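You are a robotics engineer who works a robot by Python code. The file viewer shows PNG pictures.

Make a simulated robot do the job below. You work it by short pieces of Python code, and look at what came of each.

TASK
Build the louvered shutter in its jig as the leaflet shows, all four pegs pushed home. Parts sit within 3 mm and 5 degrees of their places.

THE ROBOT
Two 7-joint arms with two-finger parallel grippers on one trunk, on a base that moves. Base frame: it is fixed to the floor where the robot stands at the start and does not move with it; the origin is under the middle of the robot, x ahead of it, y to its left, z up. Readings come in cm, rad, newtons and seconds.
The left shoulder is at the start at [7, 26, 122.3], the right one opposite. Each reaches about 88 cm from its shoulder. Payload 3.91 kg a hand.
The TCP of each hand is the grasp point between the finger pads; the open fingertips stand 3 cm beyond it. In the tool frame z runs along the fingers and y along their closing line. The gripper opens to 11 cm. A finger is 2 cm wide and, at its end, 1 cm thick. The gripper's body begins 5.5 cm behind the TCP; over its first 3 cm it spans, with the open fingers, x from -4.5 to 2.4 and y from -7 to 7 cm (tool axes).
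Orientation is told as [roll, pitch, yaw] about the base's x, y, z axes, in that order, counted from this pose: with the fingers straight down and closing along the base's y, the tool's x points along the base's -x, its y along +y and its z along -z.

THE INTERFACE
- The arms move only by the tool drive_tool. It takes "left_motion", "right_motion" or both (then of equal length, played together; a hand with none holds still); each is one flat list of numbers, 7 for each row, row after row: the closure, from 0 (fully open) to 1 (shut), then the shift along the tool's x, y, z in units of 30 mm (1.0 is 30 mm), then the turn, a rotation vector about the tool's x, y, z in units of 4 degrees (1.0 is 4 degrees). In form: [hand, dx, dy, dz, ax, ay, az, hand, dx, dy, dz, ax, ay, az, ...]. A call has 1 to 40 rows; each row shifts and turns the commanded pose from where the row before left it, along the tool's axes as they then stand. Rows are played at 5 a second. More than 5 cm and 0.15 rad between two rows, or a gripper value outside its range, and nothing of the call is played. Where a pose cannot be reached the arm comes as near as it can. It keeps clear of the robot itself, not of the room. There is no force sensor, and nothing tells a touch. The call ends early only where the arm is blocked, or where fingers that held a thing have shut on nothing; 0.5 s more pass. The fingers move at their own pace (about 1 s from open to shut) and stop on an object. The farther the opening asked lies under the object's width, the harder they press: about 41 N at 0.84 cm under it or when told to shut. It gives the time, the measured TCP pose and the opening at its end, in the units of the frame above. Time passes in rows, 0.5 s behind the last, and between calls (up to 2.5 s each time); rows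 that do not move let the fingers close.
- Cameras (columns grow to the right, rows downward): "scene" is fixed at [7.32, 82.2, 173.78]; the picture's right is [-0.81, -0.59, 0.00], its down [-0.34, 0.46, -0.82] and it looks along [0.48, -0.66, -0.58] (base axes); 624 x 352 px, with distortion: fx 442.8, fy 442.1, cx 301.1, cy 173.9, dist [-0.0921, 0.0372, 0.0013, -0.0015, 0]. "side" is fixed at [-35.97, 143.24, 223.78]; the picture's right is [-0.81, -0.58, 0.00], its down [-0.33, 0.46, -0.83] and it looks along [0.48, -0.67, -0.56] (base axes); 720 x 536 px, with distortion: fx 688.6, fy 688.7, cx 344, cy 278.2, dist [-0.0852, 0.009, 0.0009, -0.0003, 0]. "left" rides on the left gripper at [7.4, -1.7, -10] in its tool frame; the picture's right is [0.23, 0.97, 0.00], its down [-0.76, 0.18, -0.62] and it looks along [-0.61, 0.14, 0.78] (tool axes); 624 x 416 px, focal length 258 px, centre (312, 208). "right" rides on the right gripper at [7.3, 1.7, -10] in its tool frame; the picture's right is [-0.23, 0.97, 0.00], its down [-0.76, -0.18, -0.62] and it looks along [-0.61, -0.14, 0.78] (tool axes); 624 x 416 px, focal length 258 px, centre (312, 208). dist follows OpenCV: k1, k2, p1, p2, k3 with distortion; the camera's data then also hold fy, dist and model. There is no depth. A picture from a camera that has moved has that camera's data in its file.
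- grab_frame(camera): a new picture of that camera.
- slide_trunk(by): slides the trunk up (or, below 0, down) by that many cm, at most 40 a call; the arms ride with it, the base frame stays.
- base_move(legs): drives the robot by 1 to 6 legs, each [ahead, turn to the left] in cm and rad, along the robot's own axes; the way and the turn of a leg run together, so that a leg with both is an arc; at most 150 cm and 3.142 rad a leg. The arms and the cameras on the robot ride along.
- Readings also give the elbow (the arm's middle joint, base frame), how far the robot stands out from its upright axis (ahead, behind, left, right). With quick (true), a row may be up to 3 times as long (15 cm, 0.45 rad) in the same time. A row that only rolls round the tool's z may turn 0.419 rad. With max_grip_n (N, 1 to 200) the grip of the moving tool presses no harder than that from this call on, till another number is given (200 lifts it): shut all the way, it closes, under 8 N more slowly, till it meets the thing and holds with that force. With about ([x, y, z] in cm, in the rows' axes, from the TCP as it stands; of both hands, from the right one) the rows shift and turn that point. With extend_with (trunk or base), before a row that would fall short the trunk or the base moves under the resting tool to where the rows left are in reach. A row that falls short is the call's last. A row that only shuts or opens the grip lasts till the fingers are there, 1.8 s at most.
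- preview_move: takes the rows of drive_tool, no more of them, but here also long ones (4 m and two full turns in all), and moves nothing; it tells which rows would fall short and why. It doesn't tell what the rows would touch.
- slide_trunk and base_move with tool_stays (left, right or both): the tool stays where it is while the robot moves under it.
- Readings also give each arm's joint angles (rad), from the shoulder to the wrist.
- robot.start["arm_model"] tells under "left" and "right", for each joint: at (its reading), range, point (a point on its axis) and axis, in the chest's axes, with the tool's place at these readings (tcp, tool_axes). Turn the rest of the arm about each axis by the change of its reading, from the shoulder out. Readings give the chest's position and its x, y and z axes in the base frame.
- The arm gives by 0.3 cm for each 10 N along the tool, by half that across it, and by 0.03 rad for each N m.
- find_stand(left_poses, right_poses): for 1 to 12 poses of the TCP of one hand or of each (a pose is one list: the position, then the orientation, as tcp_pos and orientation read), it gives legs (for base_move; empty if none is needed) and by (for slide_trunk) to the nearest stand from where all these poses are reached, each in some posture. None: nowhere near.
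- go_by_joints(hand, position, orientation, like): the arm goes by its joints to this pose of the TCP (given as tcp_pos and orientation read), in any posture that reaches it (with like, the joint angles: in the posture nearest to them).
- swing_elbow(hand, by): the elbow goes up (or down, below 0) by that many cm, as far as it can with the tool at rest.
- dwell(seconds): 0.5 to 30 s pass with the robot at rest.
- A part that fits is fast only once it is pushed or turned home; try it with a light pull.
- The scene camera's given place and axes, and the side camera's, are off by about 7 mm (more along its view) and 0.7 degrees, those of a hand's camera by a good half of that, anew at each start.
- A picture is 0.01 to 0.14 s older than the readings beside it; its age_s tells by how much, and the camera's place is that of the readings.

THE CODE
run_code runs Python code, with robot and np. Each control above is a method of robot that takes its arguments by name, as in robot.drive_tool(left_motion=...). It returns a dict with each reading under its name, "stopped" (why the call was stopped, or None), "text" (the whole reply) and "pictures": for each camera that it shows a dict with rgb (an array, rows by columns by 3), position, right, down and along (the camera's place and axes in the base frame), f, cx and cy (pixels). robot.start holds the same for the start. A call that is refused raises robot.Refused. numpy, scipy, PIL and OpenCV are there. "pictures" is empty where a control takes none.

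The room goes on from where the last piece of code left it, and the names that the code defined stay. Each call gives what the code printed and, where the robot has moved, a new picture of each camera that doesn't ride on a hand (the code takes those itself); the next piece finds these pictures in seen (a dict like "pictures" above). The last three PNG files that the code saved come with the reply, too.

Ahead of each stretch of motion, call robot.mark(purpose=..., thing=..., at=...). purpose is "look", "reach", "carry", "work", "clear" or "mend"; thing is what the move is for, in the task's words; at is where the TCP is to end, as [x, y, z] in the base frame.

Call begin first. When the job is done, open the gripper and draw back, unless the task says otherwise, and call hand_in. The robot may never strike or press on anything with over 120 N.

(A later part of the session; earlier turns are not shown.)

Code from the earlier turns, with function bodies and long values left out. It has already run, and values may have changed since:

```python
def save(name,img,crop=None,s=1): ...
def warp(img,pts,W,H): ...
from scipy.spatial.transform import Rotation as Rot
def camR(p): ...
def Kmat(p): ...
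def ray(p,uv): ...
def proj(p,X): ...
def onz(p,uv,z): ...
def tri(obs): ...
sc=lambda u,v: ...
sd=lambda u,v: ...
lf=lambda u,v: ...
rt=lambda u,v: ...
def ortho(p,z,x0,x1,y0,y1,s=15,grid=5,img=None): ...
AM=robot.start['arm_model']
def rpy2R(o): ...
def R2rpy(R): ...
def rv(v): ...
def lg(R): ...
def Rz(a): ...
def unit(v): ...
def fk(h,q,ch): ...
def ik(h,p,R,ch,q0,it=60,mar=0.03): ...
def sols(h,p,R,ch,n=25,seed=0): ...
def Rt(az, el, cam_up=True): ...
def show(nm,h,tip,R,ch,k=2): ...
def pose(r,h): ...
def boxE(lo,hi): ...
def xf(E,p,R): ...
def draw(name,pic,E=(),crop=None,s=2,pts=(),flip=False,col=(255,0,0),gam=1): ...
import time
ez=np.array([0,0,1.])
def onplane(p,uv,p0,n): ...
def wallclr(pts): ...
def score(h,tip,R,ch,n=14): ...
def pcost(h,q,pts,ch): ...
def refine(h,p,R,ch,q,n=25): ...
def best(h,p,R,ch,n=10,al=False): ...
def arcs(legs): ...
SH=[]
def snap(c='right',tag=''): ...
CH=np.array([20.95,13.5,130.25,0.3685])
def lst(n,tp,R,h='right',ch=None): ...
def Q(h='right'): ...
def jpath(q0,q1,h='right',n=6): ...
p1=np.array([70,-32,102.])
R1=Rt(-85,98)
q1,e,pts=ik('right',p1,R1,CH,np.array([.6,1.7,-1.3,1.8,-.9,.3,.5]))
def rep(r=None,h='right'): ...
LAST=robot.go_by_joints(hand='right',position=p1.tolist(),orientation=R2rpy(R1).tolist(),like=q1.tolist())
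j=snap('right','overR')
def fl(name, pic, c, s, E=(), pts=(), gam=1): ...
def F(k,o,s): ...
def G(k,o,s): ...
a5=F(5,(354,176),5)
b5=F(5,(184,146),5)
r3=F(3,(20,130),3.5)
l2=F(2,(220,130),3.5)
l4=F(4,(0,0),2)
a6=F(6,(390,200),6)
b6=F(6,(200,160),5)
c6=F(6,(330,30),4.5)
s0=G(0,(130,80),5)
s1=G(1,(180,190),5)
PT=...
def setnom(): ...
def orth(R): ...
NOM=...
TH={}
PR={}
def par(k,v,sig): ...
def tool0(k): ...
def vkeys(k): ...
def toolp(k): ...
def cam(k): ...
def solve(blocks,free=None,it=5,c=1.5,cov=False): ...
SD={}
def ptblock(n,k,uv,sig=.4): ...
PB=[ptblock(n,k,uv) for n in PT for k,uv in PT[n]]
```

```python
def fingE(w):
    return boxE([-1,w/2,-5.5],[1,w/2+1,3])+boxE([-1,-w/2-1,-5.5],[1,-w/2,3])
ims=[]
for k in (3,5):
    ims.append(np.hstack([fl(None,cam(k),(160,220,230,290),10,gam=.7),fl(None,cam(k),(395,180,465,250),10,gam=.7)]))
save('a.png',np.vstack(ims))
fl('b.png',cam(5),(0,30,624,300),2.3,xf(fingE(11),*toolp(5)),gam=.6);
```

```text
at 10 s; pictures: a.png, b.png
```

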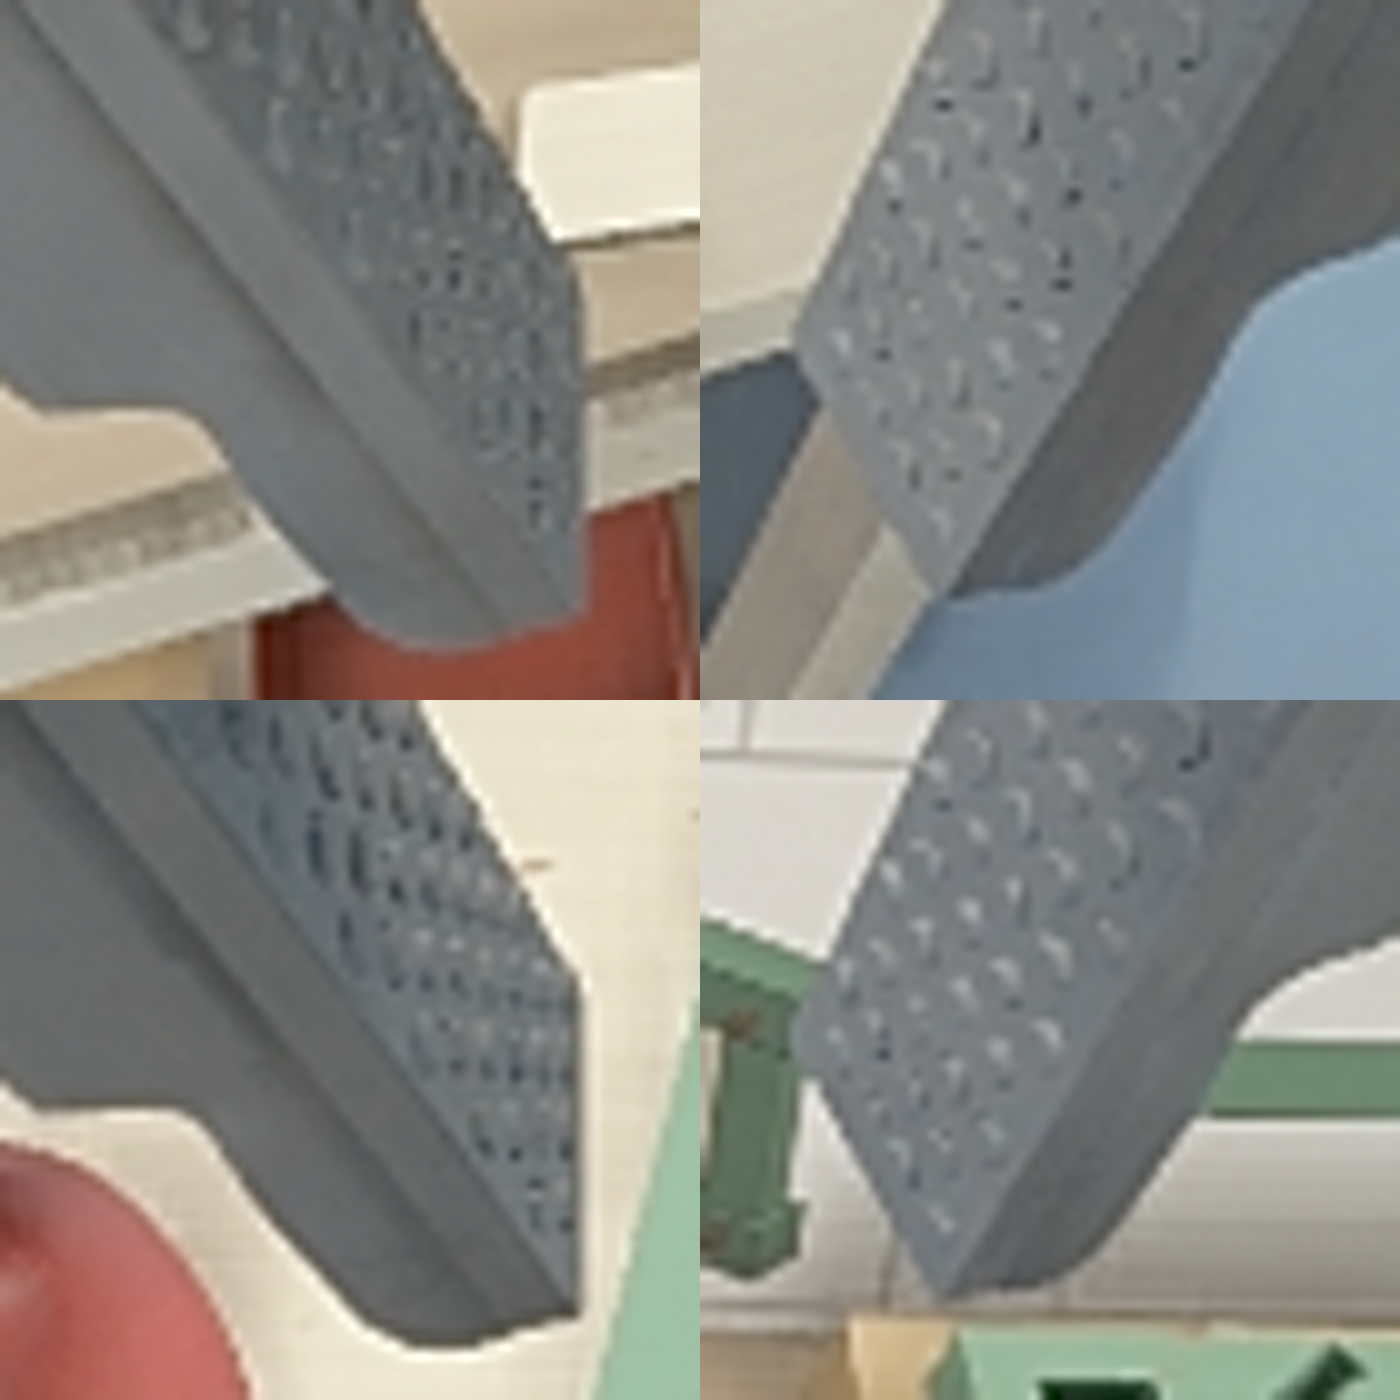

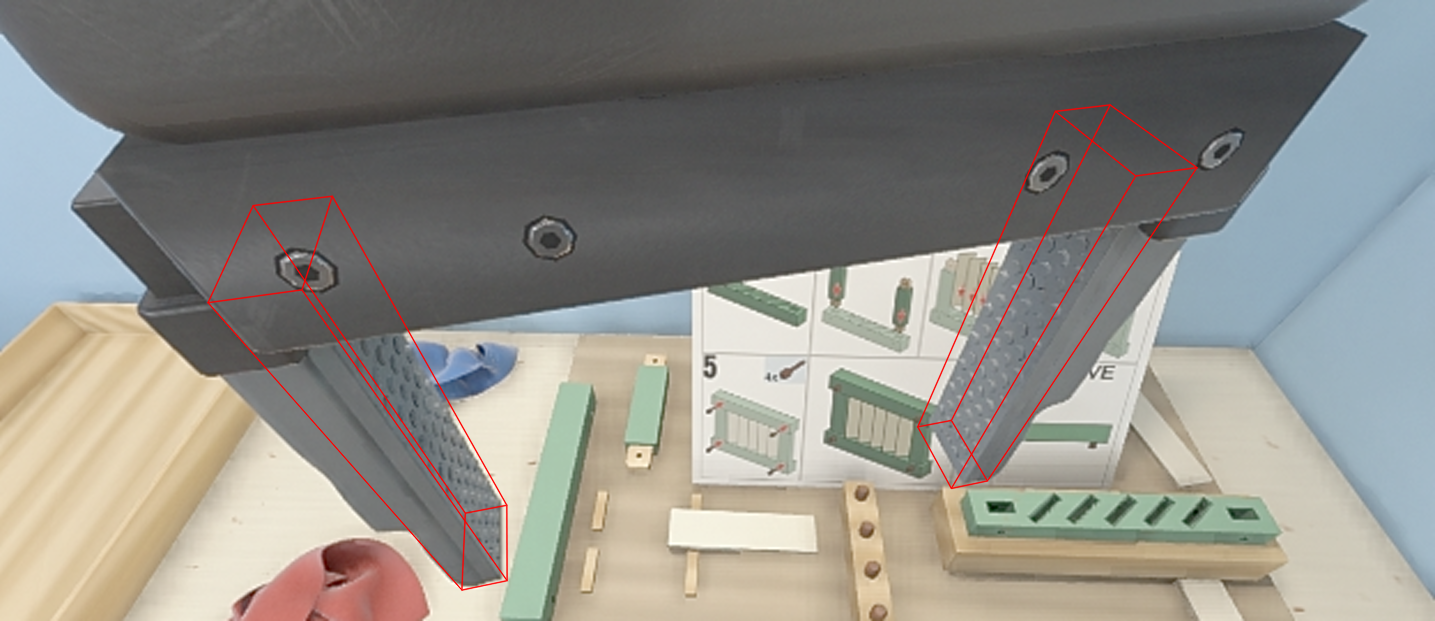

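```python
from scipy.ndimage import map_coordinates, gaussian_filter
par('fing',[1,5.5,3],[.05,.05,.1]); par('scr',[2.4,-7,4.5,2.5],[.2,2,2,2])
fa=F(5,(160,220),10);fb=F(5,(395,180),10);fc=F(5,(0,30),2.3)
FUV=np.array([fa(582,283)[1],fa(581,611)[1],fb(90,340)[1],fb(237,598)[1],fc(306,271)[1],fc(1221,149)[1],fc(549,238)[1],fc(1047,172)[1]])
def fingres():
    a,b,c=TH['fing'];x,z,y1,y2=TH['scr'];p,R=toolp(5)
    L=np.array([[-a,b,c],[a,b,c],[-a,-b,c],[a,-b,c],[x,y1,z],[x,-y1,z],[x,y2,z],[x,-y2,z]])
    return (proj(cam(5),p+L@R.T)-FUV).ravel()/.4
FB=[(['he_right','fing','scr'],fingres)]
print(solve(PB+FB,c=20),solve(PB+FB)); print(fingres())
for k in ['he_right','fing','scr','v3','v5','v6','p_B1','p_B2','p_mL','p_mR']: print(k,TH[k],SD[k])
```

```text
(0.502, 354) (0.403, 354)
[-0.081 -0.642 -0.194 -0.18   0.59   1.726  0.196  0.111  0.076  0.49   0.019 -0.056 -0.065 -0.291 -0.056 -0.158]
he_right [-0.174  0.297  0.332 -0.003  0.002 -0.009] [0.058 0.031 0.112 0.001 0.002 0.001]
fing [0.97  5.569 2.933] [0.015 0.038 0.092]
scr [ 2.368 -6.441  4.58   2.513] [0.047 0.104 0.053 0.03 ]
v3 [ 0.008  0.015  0.023  0.    -0.001  0.   ] [0.044 0.046 0.045 0.001 0.001 0.001]
v5 [-0.019 -0.032 -0.015 -0.     0.001  0.   ] [0.045 0.046 0.043 0.001 0.001 0.001]
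v6 [ 0.014 -0.001 -0.002  0.    -0.001 -0.001] [0.047 0.047 0.043 0.001 0.001 0.001]
p_B1 [61.549 -0.739 83.879] [0.069 0.068 0.146]
p_B2 [ 60.852 -14.799  84.039] [0.063 0.065 0.13 ]
p_mL [ 81.344 -10.932  89.884] [0.077 0.086 0.144]
p_mR [ 83.787 -31.782  89.826] [0.079 0.077 0.14 ]
at 10 s; pictures: none, as the robot has not moved
```

```python
def bedges(lo,hi):
    out=[];lo=np.array(lo,float);hi=np.array(hi,float);I=np.eye(3)
    for ax in range(3):
        i,j=[a for a in range(3) if a!=ax]
        for si in(0,1):
            for sj in(0,1):
                a=lo.copy();b=lo.copy();b[ax]=hi[ax]
                if si: a[i]=b[i]=hi[i]
                if sj: a[j]=b[j]=hi[j]
                out.append((a,b,I[i]*(2*si-1),I[j]*(2*sj-1)))
    return out
def rect(c,u,v,n):
    c,u,v,n=[np.array(a,float) for a in(c,u,v,n)]; q=[c+u+v,c+u-v,c-u-v,c-u+v]
    return [(q[i],q[(i+1)%4],n,n) for i in range(4)]
_sc={}
def shape(t):
    d=TH['d_'+t]; key=(t,d.tobytes())
    if key in _sc: return _sc[key]
    if t=='slat':
        B=[(-d/2,d/2)]; E=[]
        for s in(1,-1): E+=rect([0,0,s*d[2]/2],[d[0]/2,0,0],[0,d[1]/2,0],[0,0,s])
    elif t=='stile':
        B=[(-d[:3]/2,d[:3]/2),(np.array([d[0]/2,-d[4]/2,-d[5]/2]),np.array([d[0]/2+d[3],d[4]/2,d[5]/2])),(-np.array([d[0]/2+d[3],d[4]/2,d[5]/2]),np.array([-d[0]/2,d[4]/2,d[5]/2]))]
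        E=sum([bedges(*b) for b in B],[])
    elif t=='rail':
        B=[(np.array([-d[0]/2,-d[1]/2,-d[2]]),np.array([d[0]/2,d[1]/2,0]))]; E=bedges(*B[0])
        for s in(1,-1): E+=rect([0,s*d[3],0],[d[4]/2,0,0],[0,d[5]/2,0],ez)
        u=np.array([np.cos(d[7]),np.sin(d[7]),0]);v=np.cross(ez,u)
        for i in range(5): E+=rect([0,(2-i)*d[6],0],u*d[8]/2,v*d[9]/2,ez)
    else:
        B=[(np.array([-d[0]/2,-d[1]/2,-d[2]]),np.array([d[0]/2,d[1]/2,0]))]; E=bedges(*B[0])
    if len(_sc)>3000: _sc.clear()
    _sc[key]=(np.array(E),B); return _sc[key]
OB={}
def obj(n,t,p,R,k0=0,k1=10**6,held=False,sig=[3]*3+[.3]*3):
    OB[n]=dict(t=t,R=np.array(R),k0=k0,k1=k1,held=held); par(n,np.r_[p,0,0,0],sig)
def opose(n,k=None):
    o=OB[n];v=TH[n];p=v[:3].copy();R=o['R']@rv(v[3:])
    if o['held'] and k is not None:
        tp,tR=toolp(k) if SH[k]['cam']=='right' else toolp(SH[k]['pair']); return tp+tR@p,tR@R
    return p,R
def live(k): return [n for n,o in OB.items() if o['k0']<=k<=o['k1']]
def occl(k,X):
    c=cam(k)['position']; hid=np.zeros(len(X),bool); BB=[]
    for n in live(k):
        if OB[n]['held'] and SH[k]['cam']!='right' and 'pair' not in SH[k]: continue
        p,R=opose(n,k)
        for lo,hi in shape(OB[n]['t'])[1]: BB.append((p,R,lo+.02,hi-.02))
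    for h in('left','right'):
        p,R=toolp(k) if SH[k]['cam']==h else pose(SH[k]['last'],h); w=SH[k]['last'][h+'_gripper_width']/2
        for lo,hi in [([-2.5,-5.6,-16],[2.5,5.6,-5.2]),([-1.15,w-.1,-5.5],[1.15,w+1.25,3.15]),([-1.15,-w-1.25,-5.5],[1.15,-w+.1,3.15]),([-1.15,w,-5.5],[1.15,w+1.9,1.6]),([-1.15,-w-1.9,-5.5],[1.15,-w,1.6]),([-1.7,w-.1,-7],[1.7,w+1.7,-4.2]),([-1.7,-w-1.7,-7],[1.7,-w+.1,-4.2])]:
            BB.append((p,R,np.array(lo),np.array(hi)))
    for p,R,lo,hi in BB:
        o=(c-p)@R; d=(X-c)@R; d=np.where(np.abs(d)<1e-9,1e-9,d); t1=(lo-o)/d;t2=(hi-o)/d
        a=np.minimum(t1,t2).max(1);b=np.maximum(t1,t2).min(1)
        hid|=(a<b)&(b>0)&(a<1-.1/np.linalg.norm(d,axis=1))
    return hid
MEAS={}
def measure(k,n,w=2.5,thr=5,skip=()):
    C=cam(k); img=SH[k]['rgb'].astype(float); H,W=img.shape[:2]; p,R=opose(n,k); E=shape(OB[n]['t'])[0]; out=[]
    for ei,(a,b,n1,n2) in enumerate(E):
        if ei in skip or ei in OB[n].get('skip',()): continue
        A=p+R@a;B=p+R@b; vd=unit(C['position']-(A+B)/2)
        if max(vd@R@n1,vd@R@n2)<.1: continue
        if min((A-C['position'])@C['along'],(B-C['position'])@C['along'])<1: continue
        ua,ub=proj(C,[A,B]); L=np.linalg.norm(ub-ua)
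        if L<5: continue
        m=int(min(max(L/3,2),40)); mg=min(.35,max(2.2/L,.15/np.linalg.norm(b-a))); ts=np.linspace(mg,1-mg,m); X=A+ts[:,None]*(B-A); uv=proj(C,X)
        tg=(ub-ua)/L; nn=np.array([-tg[1],tg[0]])
        ok=~occl(k,X)&(uv[:,0]>4)&(uv[:,0]<W-5)&(uv[:,1]>4)&(uv[:,1]<H-5)
        if ok.sum()<2: continue
        ts=ts[ok];uv=uv[ok]; ss=np.arange(-w-1,w+1.01,.25)
        g=uv[:,None,None,:]+ss[None,:,None,None]*nn+np.array([-1,0,1.])[None,None,:,None]*tg
        pr=np.stack([map_coordinates(img[:,:,c],[g[...,1],g[...,0]],order=1,mode='nearest').mean(2) for c in range(3)],-1)
        gr=np.linalg.norm(pr[:,4:]-pr[:,:-4],axis=2); gr=gaussian_filter(gr,(0,1.2),mode='nearest'); s2=ss[2:-2]; res=[]
        for t,u,gg in zip(ts,uv,gr):
            pk=[i for i in range(1,len(gg)-1) if gg[i]>=gg[i-1] and gg[i]>gg[i+1] and gg[i]>thr and gg[i]>.35*gg.max()]
            if not pk: continue
            i=max(pk,key=lambda i:gg[i]*np.exp(-(s2[i]/w)**2*1.2)); dd=.5*(gg[i-1]-gg[i+1])/(gg[i-1]-2*gg[i]+gg[i+1])
            res.append((ei,t,*(u+nn*(s2[i]+.25*dd)),*nn))
        if len(res)>=2: out+=[r+(np.sqrt(.3**2+.2**2*len(res)/2),) for r in res]
    if out: MEAS[k,n]=np.array(out)
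    else: MEAS.pop((k,n),None)
def eblock(k,n):
    M=MEAS[k,n]; ei=M[:,0].astype(int); t=OB[n]['t']
    def fn():
        E=shape(t)[0]; p,R=opose(n,k); X=p+(E[ei,0]+M[:,1:2]*(E[ei,1]-E[ei,0]))@R.T
        d=((proj(cam(k),X)-M[:,2:4])*M[:,4:6]).sum(1)
        return np.sign(d)*.6*np.sqrt(np.log1p((d/.6)**2))/M[:,6] if ROB else d/M[:,6]
    fn.hard=1
    ks=vkeys(k)+[n,'d_'+t]
    if OB[n]['held'] and 'pair' in SH[k]: ks+=['v%d'%SH[k]['pair']]
    return (ks,fn)
def eblock(k,n):
    M=MEAS[k,n]; ei=M[:,0].astype(int); t=OB[n]['t']
    def raw():
        E=shape(t)[0]; p,R=opose(n,k); X=p+(E[ei,0]+M[:,1:2]*(E[ei,1]-E[ei,0]))@R.T
        return ((proj(cam(k),X)-M[:,2:4])*M[:,4:6]).sum(1)
    wt=1/np.sqrt(1+(raw()/ROB)**2)/M[:,6]
    fn=lambda:raw()*wt
    fn.hard=1; fn.raw=raw
    ks=vkeys(k)+[n,'d_'+t]
    if OB[n]['held'] and 'pair' in SH[k]: ks+=['v%d'%SH[k]['pair']]
    return (ks,fn)
ROB=.6
def wire(k,names=None):
    C=cam(k); out=[]
    for n in (names or live(k)):
        p,R=opose(n,k)
        for a,b,n1,n2 in shape(OB[n]['t'])[0]:
            A=p+R@a;B=p+R@b; vd=unit(C['position']-(A+B)/2)
            if max(vd@R@n1,vd@R@n2)<0: continue
            X=A+np.linspace(0,1,13)[:,None]*(B-A); h=occl(k,(X[1:]+X[:-1])/2)
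            out+=[(X[i],X[i+1]) for i in range(12) if not h[i]]
    return out
def quadpose(c):
    c=np.array([TH['p_'+n] for n in c]); x=unit(c[1]-c[0]+c[2]-c[3]); y=unit(np.cross(ez,x)); return c.mean(0),np.array([x,y,np.cross(x,y)]).T
BY=np.radians(6.7); ex=Rz(BY)[:,0]; ey=Rz(BY)[:,1]
par('d_slat',[14,3.8,.4],[.3,.2,.001]); par('d_stile',[11,3.2,2.2,2.4,2.4,1.2],.3)
par('d_rail',[3.5,26,3.5,10.5,1.3,2.5,3.3,np.radians(-50),4.2,.7],[.3]*7+[.2,.3,.3]); par('d_jig',[6.5,28.7,4],.5)
for n in 'ABC':
    p,R=quadpose([n+s for s in '1234']); obj('s'+n,'slat',p-.2*R[:,2],R)
p,R=quadpose(['stRc'+s for s in '1234']); obj('stR','stile',p-1.1*ez,R)
a,b=TH['p_stLh1'],TH['p_stLh2']; obj('stL','stile',(a+b)/2-.6*ez,Rz(np.arctan2(*(a-b)[1::-1])))
obj('rail','rail',(TH['p_mL']+TH['p_mR'])/2,Rz(BY)); obj('jig','jig',np.r_[TH['rail'][:2],TH['p_j3'][2]],Rz(BY))
R=Rz(np.radians(187.5))@rv([0,-.055,0]); obj('sD','slat',(TH['p_D1']+TH['p_D2'])/2-R[:,0]*7-.2*ez,R)
R=Rz(np.radians(200)); obj('sE','slat',(TH['p_E1']+TH['p_E2'])/2-R[:,0]*7-.2*ez,R)
c=np.array([TH['p_T%d'%i] for i in(1,2,3,4)]); y=unit(c[0]+c[1]-c[2]-c[3]); y[2]=0;y=unit(y); obj('top','rail',c.mean(0)-3.5*ez,np.array([np.cross(y,-ez),y,-ez]).T)
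fl('a.png',cam(6),(190,130,624,416),3,wire(6)); fl('b.png',cam(5),(190,160,624,416),3,wire(5));
```

```text
at 10 s; pictures: a.png, b.png
```

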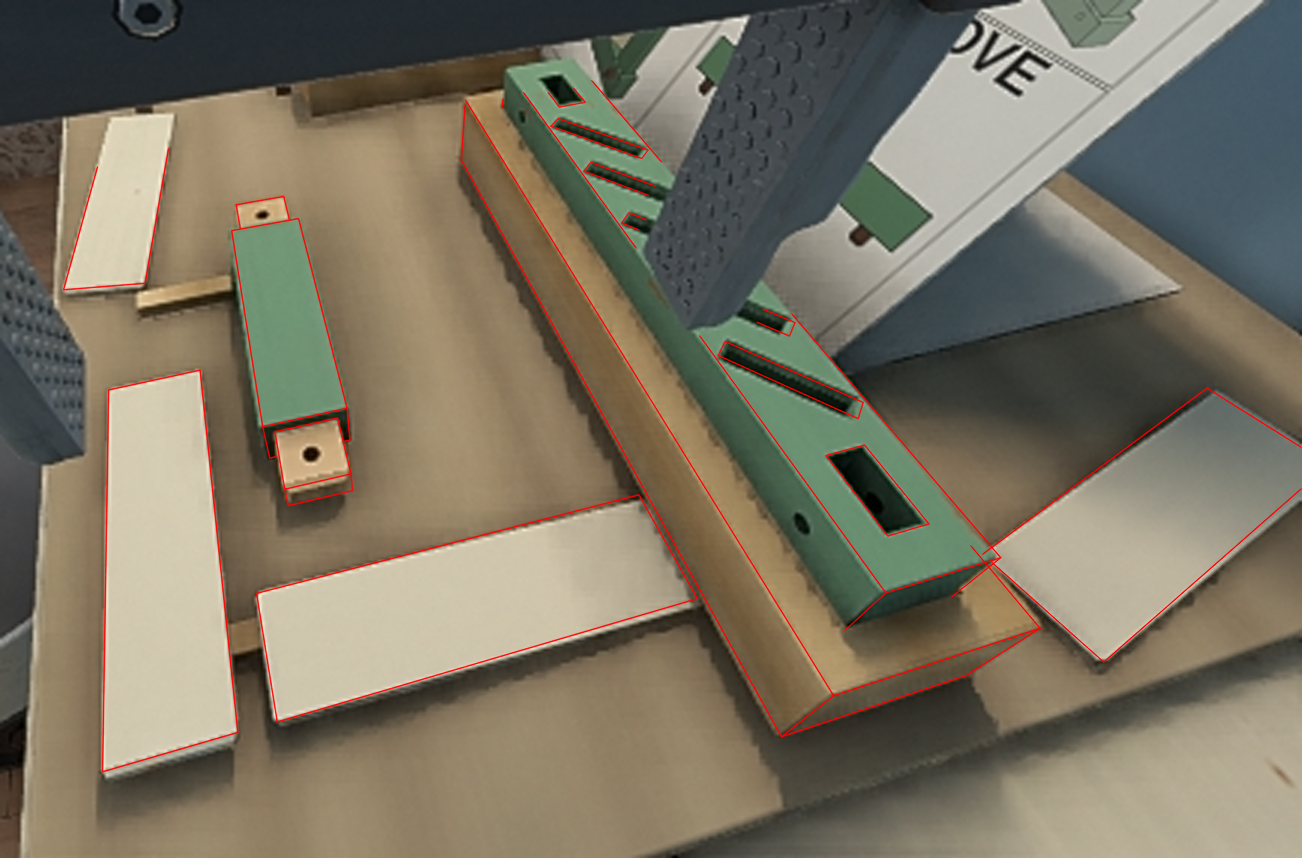

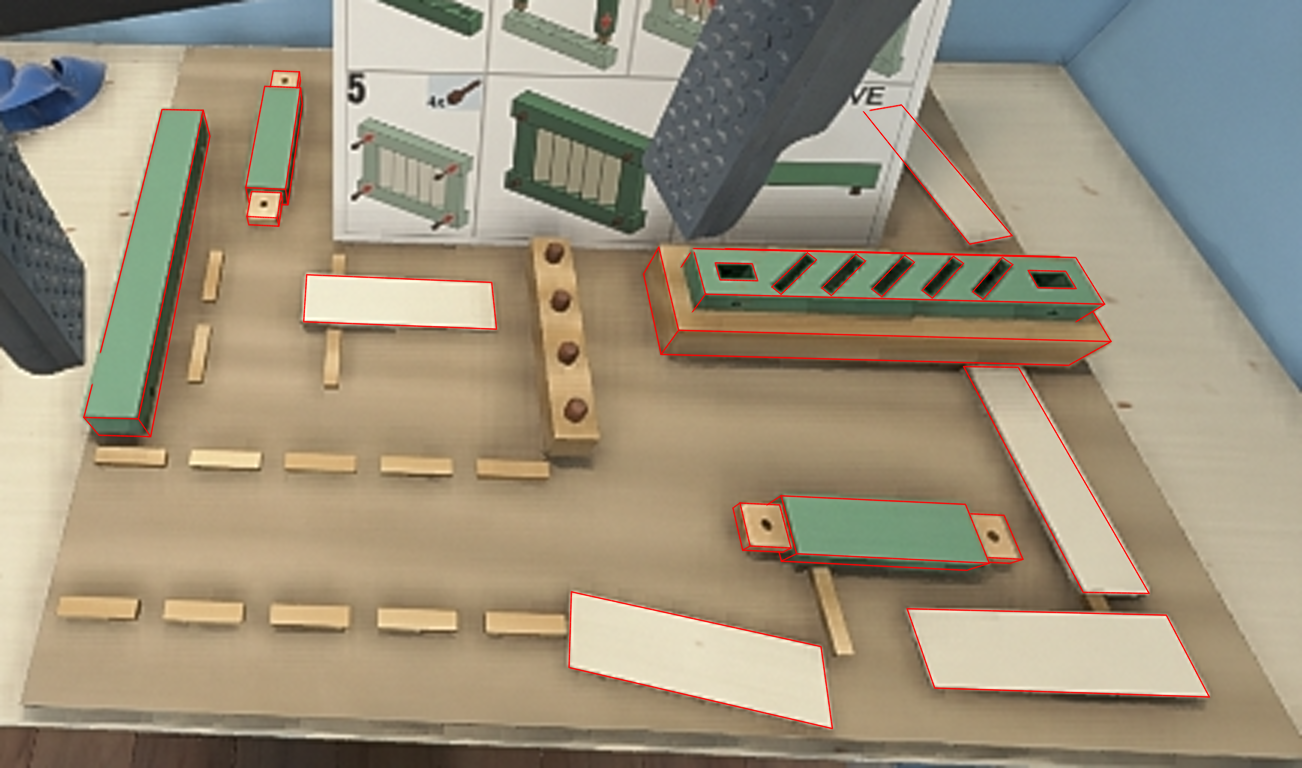

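```python
import inspect
def occl(k,X):
    c=cam(k)['position']; hid=np.zeros(len(X),bool); BB=[]
    for n in live(k):
        if OB[n]['held'] and SH[k]['cam']!='right' and 'pair' not in SH[k]: continue
        p,R=opose(n,k)
        for lo,hi in shape(OB[n]['t'])[1]: BB.append((p,R,lo+.02,hi-.02))
    for h in('left','right'):
        p,R=toolp(k) if SH[k]['cam']==h else pose(SH[k]['last'],h); w=SH[k]['last'][h+'_gripper_width']/2
        for lo,hi in [([-2.4,-5.6,-16],[2.4,5.6,-5.45]),([-1.1,w-.05,-5.5],[1.1,w+1.25,3.1]),([-1.1,-w-1.25,-5.5],[1.1,-w+.05,3.1]),([-1.15,w,-5.5],[1.15,w+1.9,1.6]),([-1.15,-w-1.9,-5.5],[1.15,-w,1.6]),([-1.5,w-.1,-7],[1.5,w+1.7,-4.4]),([-1.5,-w-1.7,-7],[1.5,-w+.1,-4.4])]:
            BB.append((p,R,np.array(lo),np.array(hi)))
    BB.append((np.array([83.4,17.5,83.5]),Rz(BY)@rv([0,np.radians(30),0]),np.array([0,-41.5,0]),np.array([.3,0,30.])))
    for p,R,lo,hi in BB:
        o=(c-p)@R; d=(X-c)@R; d=np.where(np.abs(d)<1e-9,1e-9,d); t1=(lo-o)/d;t2=(hi-o)/d
        a=np.minimum(t1,t2).max(1);b=np.maximum(t1,t2).min(1)
        hid|=(a<b)&(b>0)&(a<1-.1/np.linalg.norm(d,axis=1))
    return hid
par('zb',[83.5],1)
TH['d_rail'][8]=4.0;TH['d_rail'][2]=3.2
def flat(n,zf):
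    def fn():
        p,R=opose(n); return np.r_[R[2,:2]/.001,(p[2]-zf()-TH['zb'][0])/.08 if zf else 0]
    fn.hard=1; return ([n,'zb','d_'+OB[n]['t']],fn)
CB=[flat('rail',None),flat('jig',lambda:TH['d_jig'][2]),flat('top',lambda:0),flat('stR',lambda:TH['d_stile'][2]/2),flat('stL',lambda:TH['d_stile'][2]/2),flat('sB',lambda:.2),flat('sE',lambda:.2)]
PB2=[ptblock(n,k,uv,.5) for n in PT for k,uv in PT[n]]
def pr(n,k=None):
    p,R=opose(n,k); print(n,p.round(2),'ypr',Rot.from_matrix(R).as_euler('ZYX',degrees=True).round(2),'sd',SD[n][:3].round(2),np.degrees(SD[n][3:]).round(2))
t=time.time()
for w in (2.5,2,1.5):
    for k in (2,3,4,5,6):
        for n in live(k): measure(k,n,w)
    print(solve(PB2+FB+CB+[eblock(*kn) for kn in MEAS],it=2),time.time()-t)
for k in TH:
    if k[:2] in('he','d_','zb','fi'): print(k,TH[k],SD[k])
for n in OB: pr(n)
fl('a.png',cam(6),(190,130,624,416),3,wire(6)); fl('b.png',cam(5),(190,160,624,416),3,wire(5));
```

```text
(0.288, 2931) 1.2064576148986816
(0.289, 2924) 2.434736728668213
(0.285, 2955) 3.696990966796875
he_left [-0.013  0.472  0.102 -0.007 -0.003 -0.003] [0.095 0.084 0.124 0.001 0.002 0.002]
he_right [-0.181  0.301  0.36  -0.003  0.002 -0.007] [0.049 0.028 0.107 0.001 0.001 0.001]
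he_scene [ 0.425 -0.166 -0.542 -0.011 -0.002  0.008] [0.423 0.351 0.54  0.003 0.004 0.002]
he_side [-0.113 -0.041  0.034 -0.005  0.001  0.001] [0.728 0.588 0.715 0.003 0.004 0.003]
fing [0.972 5.562 2.94 ] [0.015 0.035 0.091]
d_slat [14.07   3.817  0.4  ] [0.022 0.01  0.001]
d_stile [10.953  3.349  2.357  2.379  2.423  1.033] [0.026 0.016 0.033 0.019 0.018 0.037]
d_rail [ 3.543 25.993  3.408 10.518  1.167  2.405  3.306 -0.872  3.968  0.894] [0.015 0.038 0.04  0.018 0.021 0.021 0.008 0.007 0.027 0.015]
d_jig [ 6.706 28.745  4.082] [0.028 0.041 0.034]
zb [83.526] [0.116]
sA [78.53 11.55 84.34] ypr [-82.89   3.47   0.43] sd [0.07 0.06 0.13] [0.71 0.32 0.29]
sB [59.28 -7.68 83.81] ypr [-93.2    0.01  -0.  ] sd [0.05 0.04 0.11] [0.06 0.06 0.15]
sC [ 62.39 -27.27  84.34] ypr [-83.66  -4.84   0.25] sd [0.05 0.05 0.11] [0.61 0.14 0.13]
stR [ 67.25 -18.89  84.63] ypr [-84.39   0.02   0.01] sd [0.05 0.05 0.11] [0.06 0.05 0.1 ]
stL [91.63 23.74 84.7 ] ypr [-174.81    0.     -0.  ] sd [0.09 0.07 0.13] [0.06 0.06 0.22]
rail [ 82.51 -21.34  89.84] ypr [ 6.38 -0.01  0.01] sd [0.05 0.06 0.11] [0.05 0.06 0.08]
jig [ 82.5  -21.35  87.58] ypr [ 6.4  -0.01 -0.02] sd [0.06 0.06 0.11] [0.05 0.06 0.08]
sD [ 72.82 -31.17  84.24] ypr [-173.49   -3.41    0.17] sd [0.05 0.06 0.11] [0.42 0.18 0.14]
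sE [ 97.3  -31.55  83.78] ypr [-161.13    0.03   -0.  ] sd [0.08 0.07 0.12] [0.06 0.05 0.15]
top [79.57 30.37 83.49] ypr [  96.49   -0.01 -180.  ] sd [0.07 0.07 0.12] [0.05 0.06 0.1 ]
at 10 s; pictures: a.png, b.png
```

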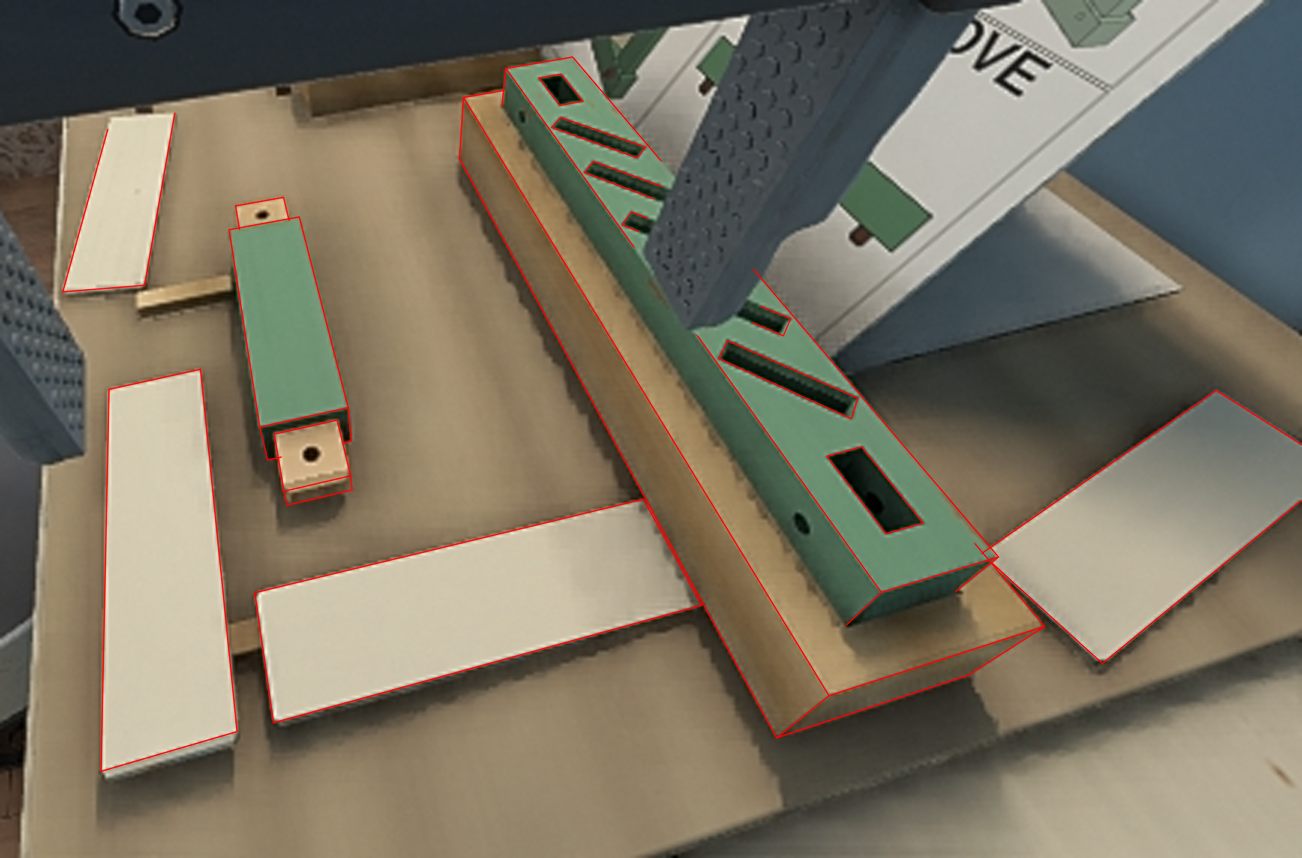

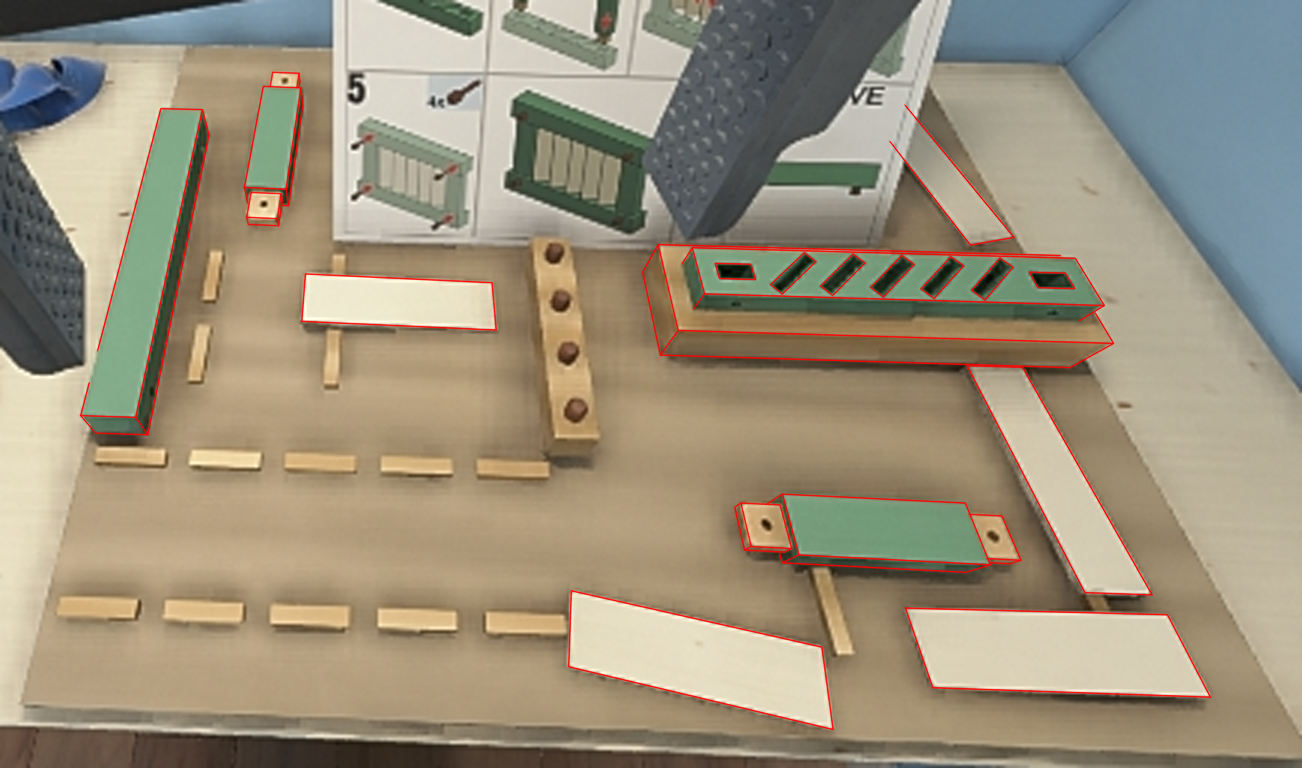

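```python
CMD={'right':[p1.copy(),R1.copy(),11.],'left':[*pose(LAST,'left'),11.]}
def rvec(R): return Rot.from_matrix(R).as_rotvec()
def lerp(a,b,t): return (a[0]+(b[0]-a[0])*t,a[1]@rv(rvec(a[1].T@b[1])*t),a[2]+(b[2]-a[2])*t)
def mkpath(wps,h='right',v=4.,w=.13,start=None,n=None,ramp=2.5):
    W=[tuple(start or CMD[h])]
    for x in wps: W.append((np.array(x[0],float),x[1],x[2] if len(x)>2 else W[-1][2]))
    D=[W[0]]
    for i in range(1,len(W)):
        if i<len(W)-1:
            a=lerp(W[i],W[i-1],.45);b=lerp(W[i],W[i+1],.45); st=D[-1]
            D+=[lerp(st,a,t) for t in np.linspace(0,1,6)[1:]]
            D+=[lerp(lerp(a,W[i],t),lerp(W[i],b,t),t) for t in np.linspace(0,1,15)[1:]]
        else: st=D[-1]; D+=[lerp(st,W[i],t) for t in np.linspace(0,1,6)[1:]]
    s=np.r_[0,np.cumsum([max(np.linalg.norm(b[0]-a[0])/v,np.linalg.norm(rvec(a[1].T@b[1]))/w,1e-6) for a,b in zip(D,D[1:])])]
    N=n or 1
    while True:
        t=np.arange(N)+.5; vel=np.minimum(1,np.minimum(t,N-t)/ramp+.1)
        if n or vel.sum()>=s[-1]: break
        N+=1
    out=[]
    for u in np.cumsum(vel)/vel.sum()*s[-1]:
        i=min(np.searchsorted(s,u),len(s)-1); out.append(lerp(D[i-1],D[i],min(1,(u-s[i-1])/(s[i]-s[i-1]))))
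    return out
def rows(path,h='right'):
    a=CMD[h];o=[]
    for b in path:
        o+=[float(np.clip(1-b[2]/11,0,1))]+(a[1].T@(b[0]-a[0])/3).tolist()+(rvec(a[1].T@b[1])/np.radians(4)).tolist(); a=b
    return o
def play(path,h='right',quiet=False,**kw):
    global LAST
    for i in range(0,len(path),40):
        pp=path[i:i+40]; LAST=robot.drive_tool(**{h+'_motion':rows(pp,h)},**kw); CMD[h]=list(pp[-1])
        if LAST['stopped']:
            print(LAST['text']); CMD[h]=[*pose(LAST,h),pp[-1][2]]; raise RuntimeError('stopped')
    p,R=pose(LAST,h)
    if not quiet: rep(h=h); print('   err',(p-CMD[h][0]).round(2),np.degrees(rvec(R@CMD[h][1].T)).round(2))
def prev(path,h='right'):
    if len(path)>40: path=[path[i] for i in np.linspace(0,len(path)-1,40).round().astype(int)]
    t=robot.preview_move(**{h+'_motion':rows(path,h)})['text']; print('preview:',t); return 'short' not in t
def grip(w,h='right',**kw): play([(CMD[h][0],CMD[h][1],w)],h,**kw)
def bpts(lo,hi,d=.7):
    g=[np.linspace(a,b,max(2,int(abs(b-a)/d)+1)) for a,b in zip(lo,hi)]; X=np.stack(np.meshgrid(*g),-1).reshape(-1,3)
    return X[(np.isclose(X,lo)|np.isclose(X,hi)).any(1)]
def handpts(w,h='right'):
    w=w/2; f=np.vstack([bpts([-1,w,1.5],[1,w+1,3],.4),bpts([-1,w,-4.5],[1,w+1.75,1.5],.6),bpts([-1.5,w,-7],[1.5,w+1.7,-4.4])]); s=1 if h=='right' else -1
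    return {'fing':np.vstack([f,f*[1,-1,1]]),'body':np.vstack([bpts([-4.5,-5.6,-8.5],[2.4,5.6,-5.5],1.),bpts([-4.5,-5.6,-13],[3.5,5.6,-8.5],1.5),bpts([-4.5,-4.5,-23],[4.5,4.5,-13],1.5)]),'cam':bpts([5.3,1.7*s-2.4,-12.3],[9.8,1.7*s+2.4,-8],1.)}
def sdf(X,p,R,lo,hi):
    q=np.abs((X-p)@R-(lo+hi)/2)-(hi-lo)/2; return np.linalg.norm(np.maximum(q,0),axis=1)+np.minimum(q.max(1),0)
A_=np.array
STAT={'board':(A_([80,0,83.5]),Rz(BY),A_([-27,-49,-5]),A_([30,100,0])),'wallR':(A_([58.4,-54.5,0]),Rz(BY),A_([-100,-20,0]),A_([100,0,250])),'wallB':(A_([111,-47,0]),Rz(BY),A_([0,-20,0]),A_([20,200,250])),
'leaf':(A_([83.4,17.5,83.5]),Rz(BY)@rv([0,np.radians(30),0]),A_([0,-41.5,0]),A_([.3,0,30.])),'blk':(A_([76.6,.7,83.5]),Rz(BY),A_([-7.6,-1.5,0]),A_([7.6,1.5,5.]))}
def check(path,held=None,h='right',wmin=0,lim=2.5,q0=None):
    obs=[(n,*v) for n,v in STAT.items()]
    for n in live(len(SH)):
        if not OB[n]['held']: obs+=[(n,*opose(n),lo,hi) for lo,hi in shape(OB[n]['t'])[1]]
    res={};q=Q(h) if q0 is None else q0; emax=0; rg=np.array(AM[h]['range']); mm=9
    for i,(p,R,w) in enumerate(path):
        G_={k:p+X@R.T for k,X in handpts(max(w,wmin),h).items()}
        if held:
            hp,hR=opose(held); G_['held']=p+(hp+np.vstack([bpts(lo,hi,.5) for lo,hi in shape(OB[held]['t'])[1]])@hR.T)@R.T
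        q,e,pts=ik(h,p,R,CH,q,20); emax=max(e,emax); mm=min(mm,np.minimum(q-rg[:,0],rg[:,1]-q).min())
        G_['arm']=pts[3]+np.linspace(0,1,8)[:,None]*(pts[4]-pts[3])
        for k,X in G_.items():
            for n,a,b,lo,hi in obs:
                d=sdf(X,a,b,lo,hi).min()-(6.5 if k=='arm' else 0)
                if d<res.get((k,n),(lim,))[0]: res[k,n]=(round(float(d),2),i)
    print(len(path),'rows; ik err %.3f margin %.2f'%(emax,mm),q.round(2),' '.join('%s-%s %.2f@%d'%(*k,*v) for k,v in res.items()))
    return q
def tcp(tip,R): return np.array(tip)-3*R[:,2]
def graspat(n,s,al,dz,sgn=1,up=True):
    # fingertip centre s along the part's x (times sgn), dz over its mid plane, hand leaning by al towards that end
    p,R=opose(n); x=R[:,0]*sgn; z=R[:,2]*np.sign(R[2,2]); a=np.radians(al)
    tz=-np.sin(a)*x-np.cos(a)*z; tx=(np.cos(a)*x-np.sin(a)*z)*(1 if up else -1); T=np.array([tx,np.cross(tz,tx),tz]).T
    return tcp(p+x*s+z*dz,T),T
gp,gR=graspat('stR',3.,30,-.3)
path=mkpath([(gp-gR[:,2]*4.5,gR,4.7)]); check(path+mkpath([(gp,gR)],start=path[-1]))
if prev(path):
    robot.mark(purpose='reach',thing='stile',at=gp.tolist()); play(path)
    j=snap('right','preR'); fl('a.png',cam(j),(100,130,624,416),2.6,wire(j))
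```

```text
9 rows; ik err 0.000 margin 0.28 [ 0.58  1.55 -1.36  1.76 -0.58  0.32  0.44] fing-stR 0.68@8 fing-sC 0.44@8 fing-board 0.33@8
preview: every row is in reach
t 12.0 stopped None [67.83, -25.63, 90.76] [0.001, -0.523, 1.671] w 4.69 q [0.581, 1.634, -1.302, 1.789, -0.642, 0.387, 0.433] elb [51.53, -43.54, 130.37] chest [20.99, 13.5, 130.33]
   err [-0.07 -0.02 -0.07] [-0.06  0.05  0.16]
at 12 s; pictures: scene, side, a.png
```

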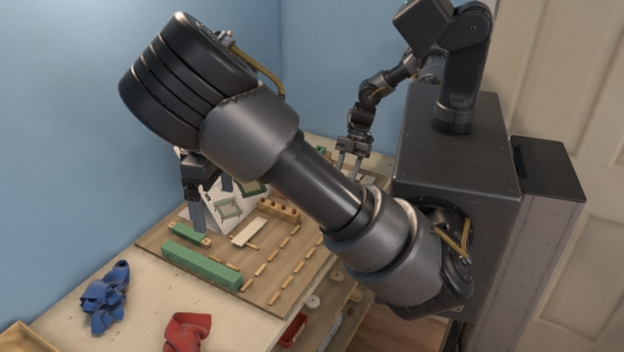

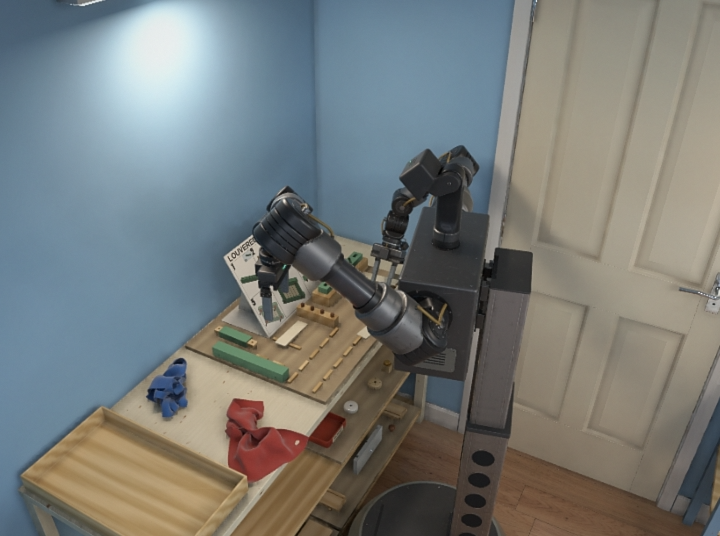

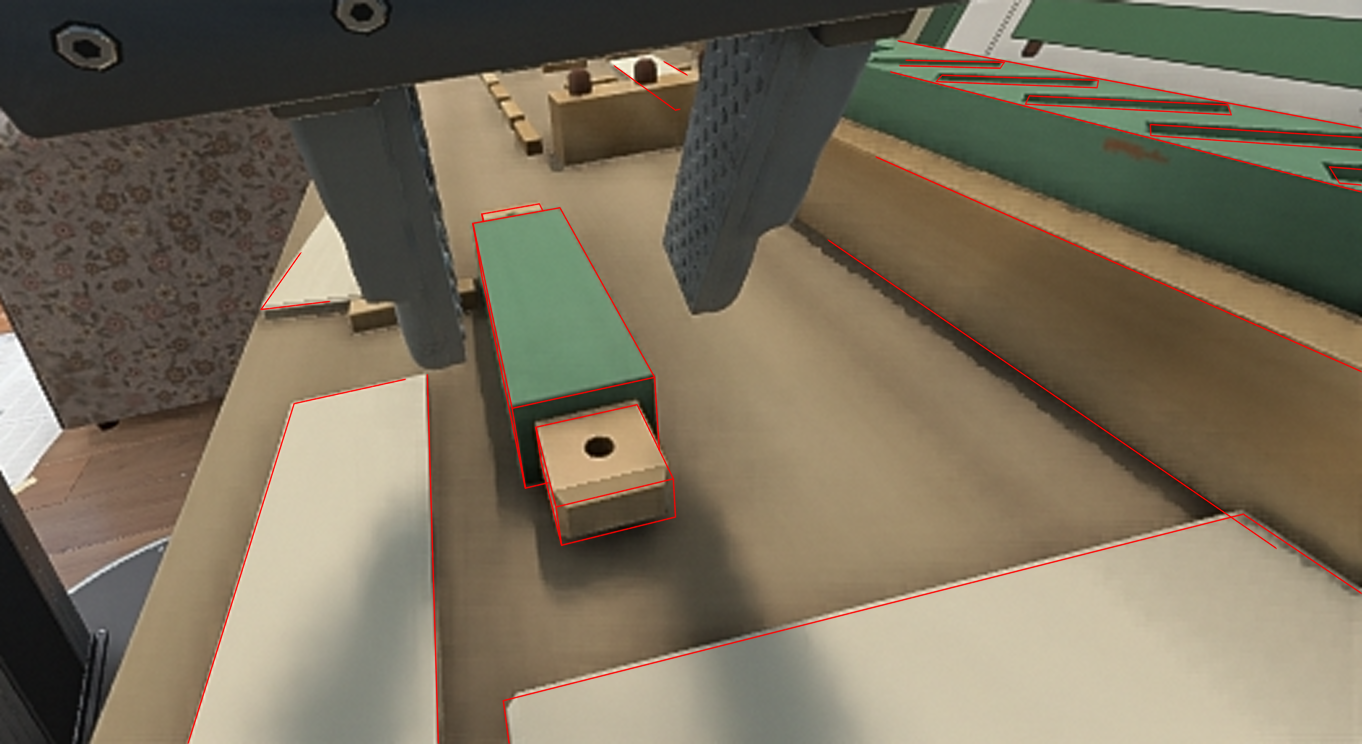

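```python
SKS=(18,19,22,23,28,29,32,33)
for n in('stR','stL'): OB[n]['skip']=SKS
PR['d_stile'][0][3]=2.3;PR['d_stile'][1][3]=.001; TH['d_stile'][5]=1.2
XB=[]
def refit(ks,ws=(3,2,1.5),names=None):
    for w in ws:
        for k in ks:
            for n in (names or live(k)): measure(k,n,w)
        r=solve(PB2+FB+CB+XB+[eblock(*kn) for kn in MEAS],it=2)
    print(r)
refit([7],(3.5,2.5)); refit([2,3,4,5,6,7],(1.5,1.5))
for k in TH:
    if k[:2] in('he','d_','zb','fi','v6','v7'): print(k,TH[k],SD[k])
for n in OB: pr(n)
fl('a.png',cam(7),(230,140,430,350),6,wire(7)+xf(fingE(4.8),*toolp(7)),gam=.7)
fl('b.png',cam(7),(180,220,380,416),6,gam=.8);
```

```text
(0.291, 3491)
(0.282, 3448)
he_left [ 0.052  0.455  0.102 -0.007 -0.004 -0.003] [0.092 0.082 0.108 0.001 0.002 0.002]
he_right [-0.169  0.318  0.324 -0.003  0.002 -0.007] [0.044 0.026 0.088 0.001 0.001 0.001]
he_scene [ 0.402 -0.202 -0.552 -0.011 -0.002  0.008] [0.422 0.35  0.539 0.003 0.004 0.002]
he_side [-0.099 -0.083  0.013 -0.005  0.001  0.001] [0.727 0.586 0.715 0.003 0.004 0.003]
v6 [0.013 0.016 0.022 0.    0.002 0.   ] [0.035 0.036 0.032 0.001 0.001 0.001]
fing [0.974 5.571 2.924] [0.015 0.032 0.086]
d_slat [14.074  3.814  0.4  ] [0.021 0.009 0.001]
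d_stile [10.968  3.341  2.336  2.3    2.424  1.176] [0.025 0.011 0.02  0.001 0.012 0.027]
d_rail [ 3.546 25.999  3.342 10.52   1.166  2.405  3.299 -0.874  3.955  0.907] [0.014 0.037 0.038 0.018 0.021 0.021 0.007 0.006 0.023 0.014]
d_jig [ 6.702 28.743  4.063] [0.026 0.039 0.018]
zb [83.597] [0.088]
v7 [ 0.013 -0.011 -0.009 -0.     0.001 -0.003] [0.033 0.039 0.035 0.001 0.001 0.001]
sA [78.5  11.54 84.44] ypr [-82.81   3.67   0.66] sd [0.07 0.05 0.1 ] [0.62 0.3  0.29]
sB [59.27 -7.71 83.84] ypr [-93.26   0.03  -0.  ] sd [0.04 0.04 0.08] [0.06 0.06 0.15]
sC [ 62.39 -27.28  84.4 ] ypr [-83.59  -4.85   0.17] sd [0.04 0.05 0.08] [0.41 0.11 0.11]
stR [ 67.23 -18.92  84.71] ypr [-84.34   0.     0.01] sd [0.04 0.05 0.08] [0.06 0.05 0.08]
stL [91.68 23.73 84.73] ypr [-174.8   -0.    -0. ] sd [0.09 0.06 0.1 ] [0.06 0.06 0.22]
rail [ 82.49 -21.34  89.89] ypr [ 6.39 -0.02  0.01] sd [0.04 0.05 0.08] [0.04 0.06 0.08]
jig [ 82.48 -21.35  87.64] ypr [ 6.39 -0.   -0.02] sd [0.04 0.05 0.08] [0.05 0.06 0.08]
sD [ 72.84 -31.18  84.3 ] ypr [-173.59   -3.39    0.3 ] sd [0.04 0.06 0.08] [0.37 0.12 0.11]
sE [ 97.29 -31.55  83.85] ypr [-161.11    0.03   -0.  ] sd [0.06 0.07 0.09] [0.06 0.05 0.15]
top [79.56 30.35 83.61] ypr [  96.48   -0.01 -180.  ] sd [0.07 0.06 0.09] [0.05 0.06 0.1 ]
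at 12 s; pictures: a.png, b.png
```

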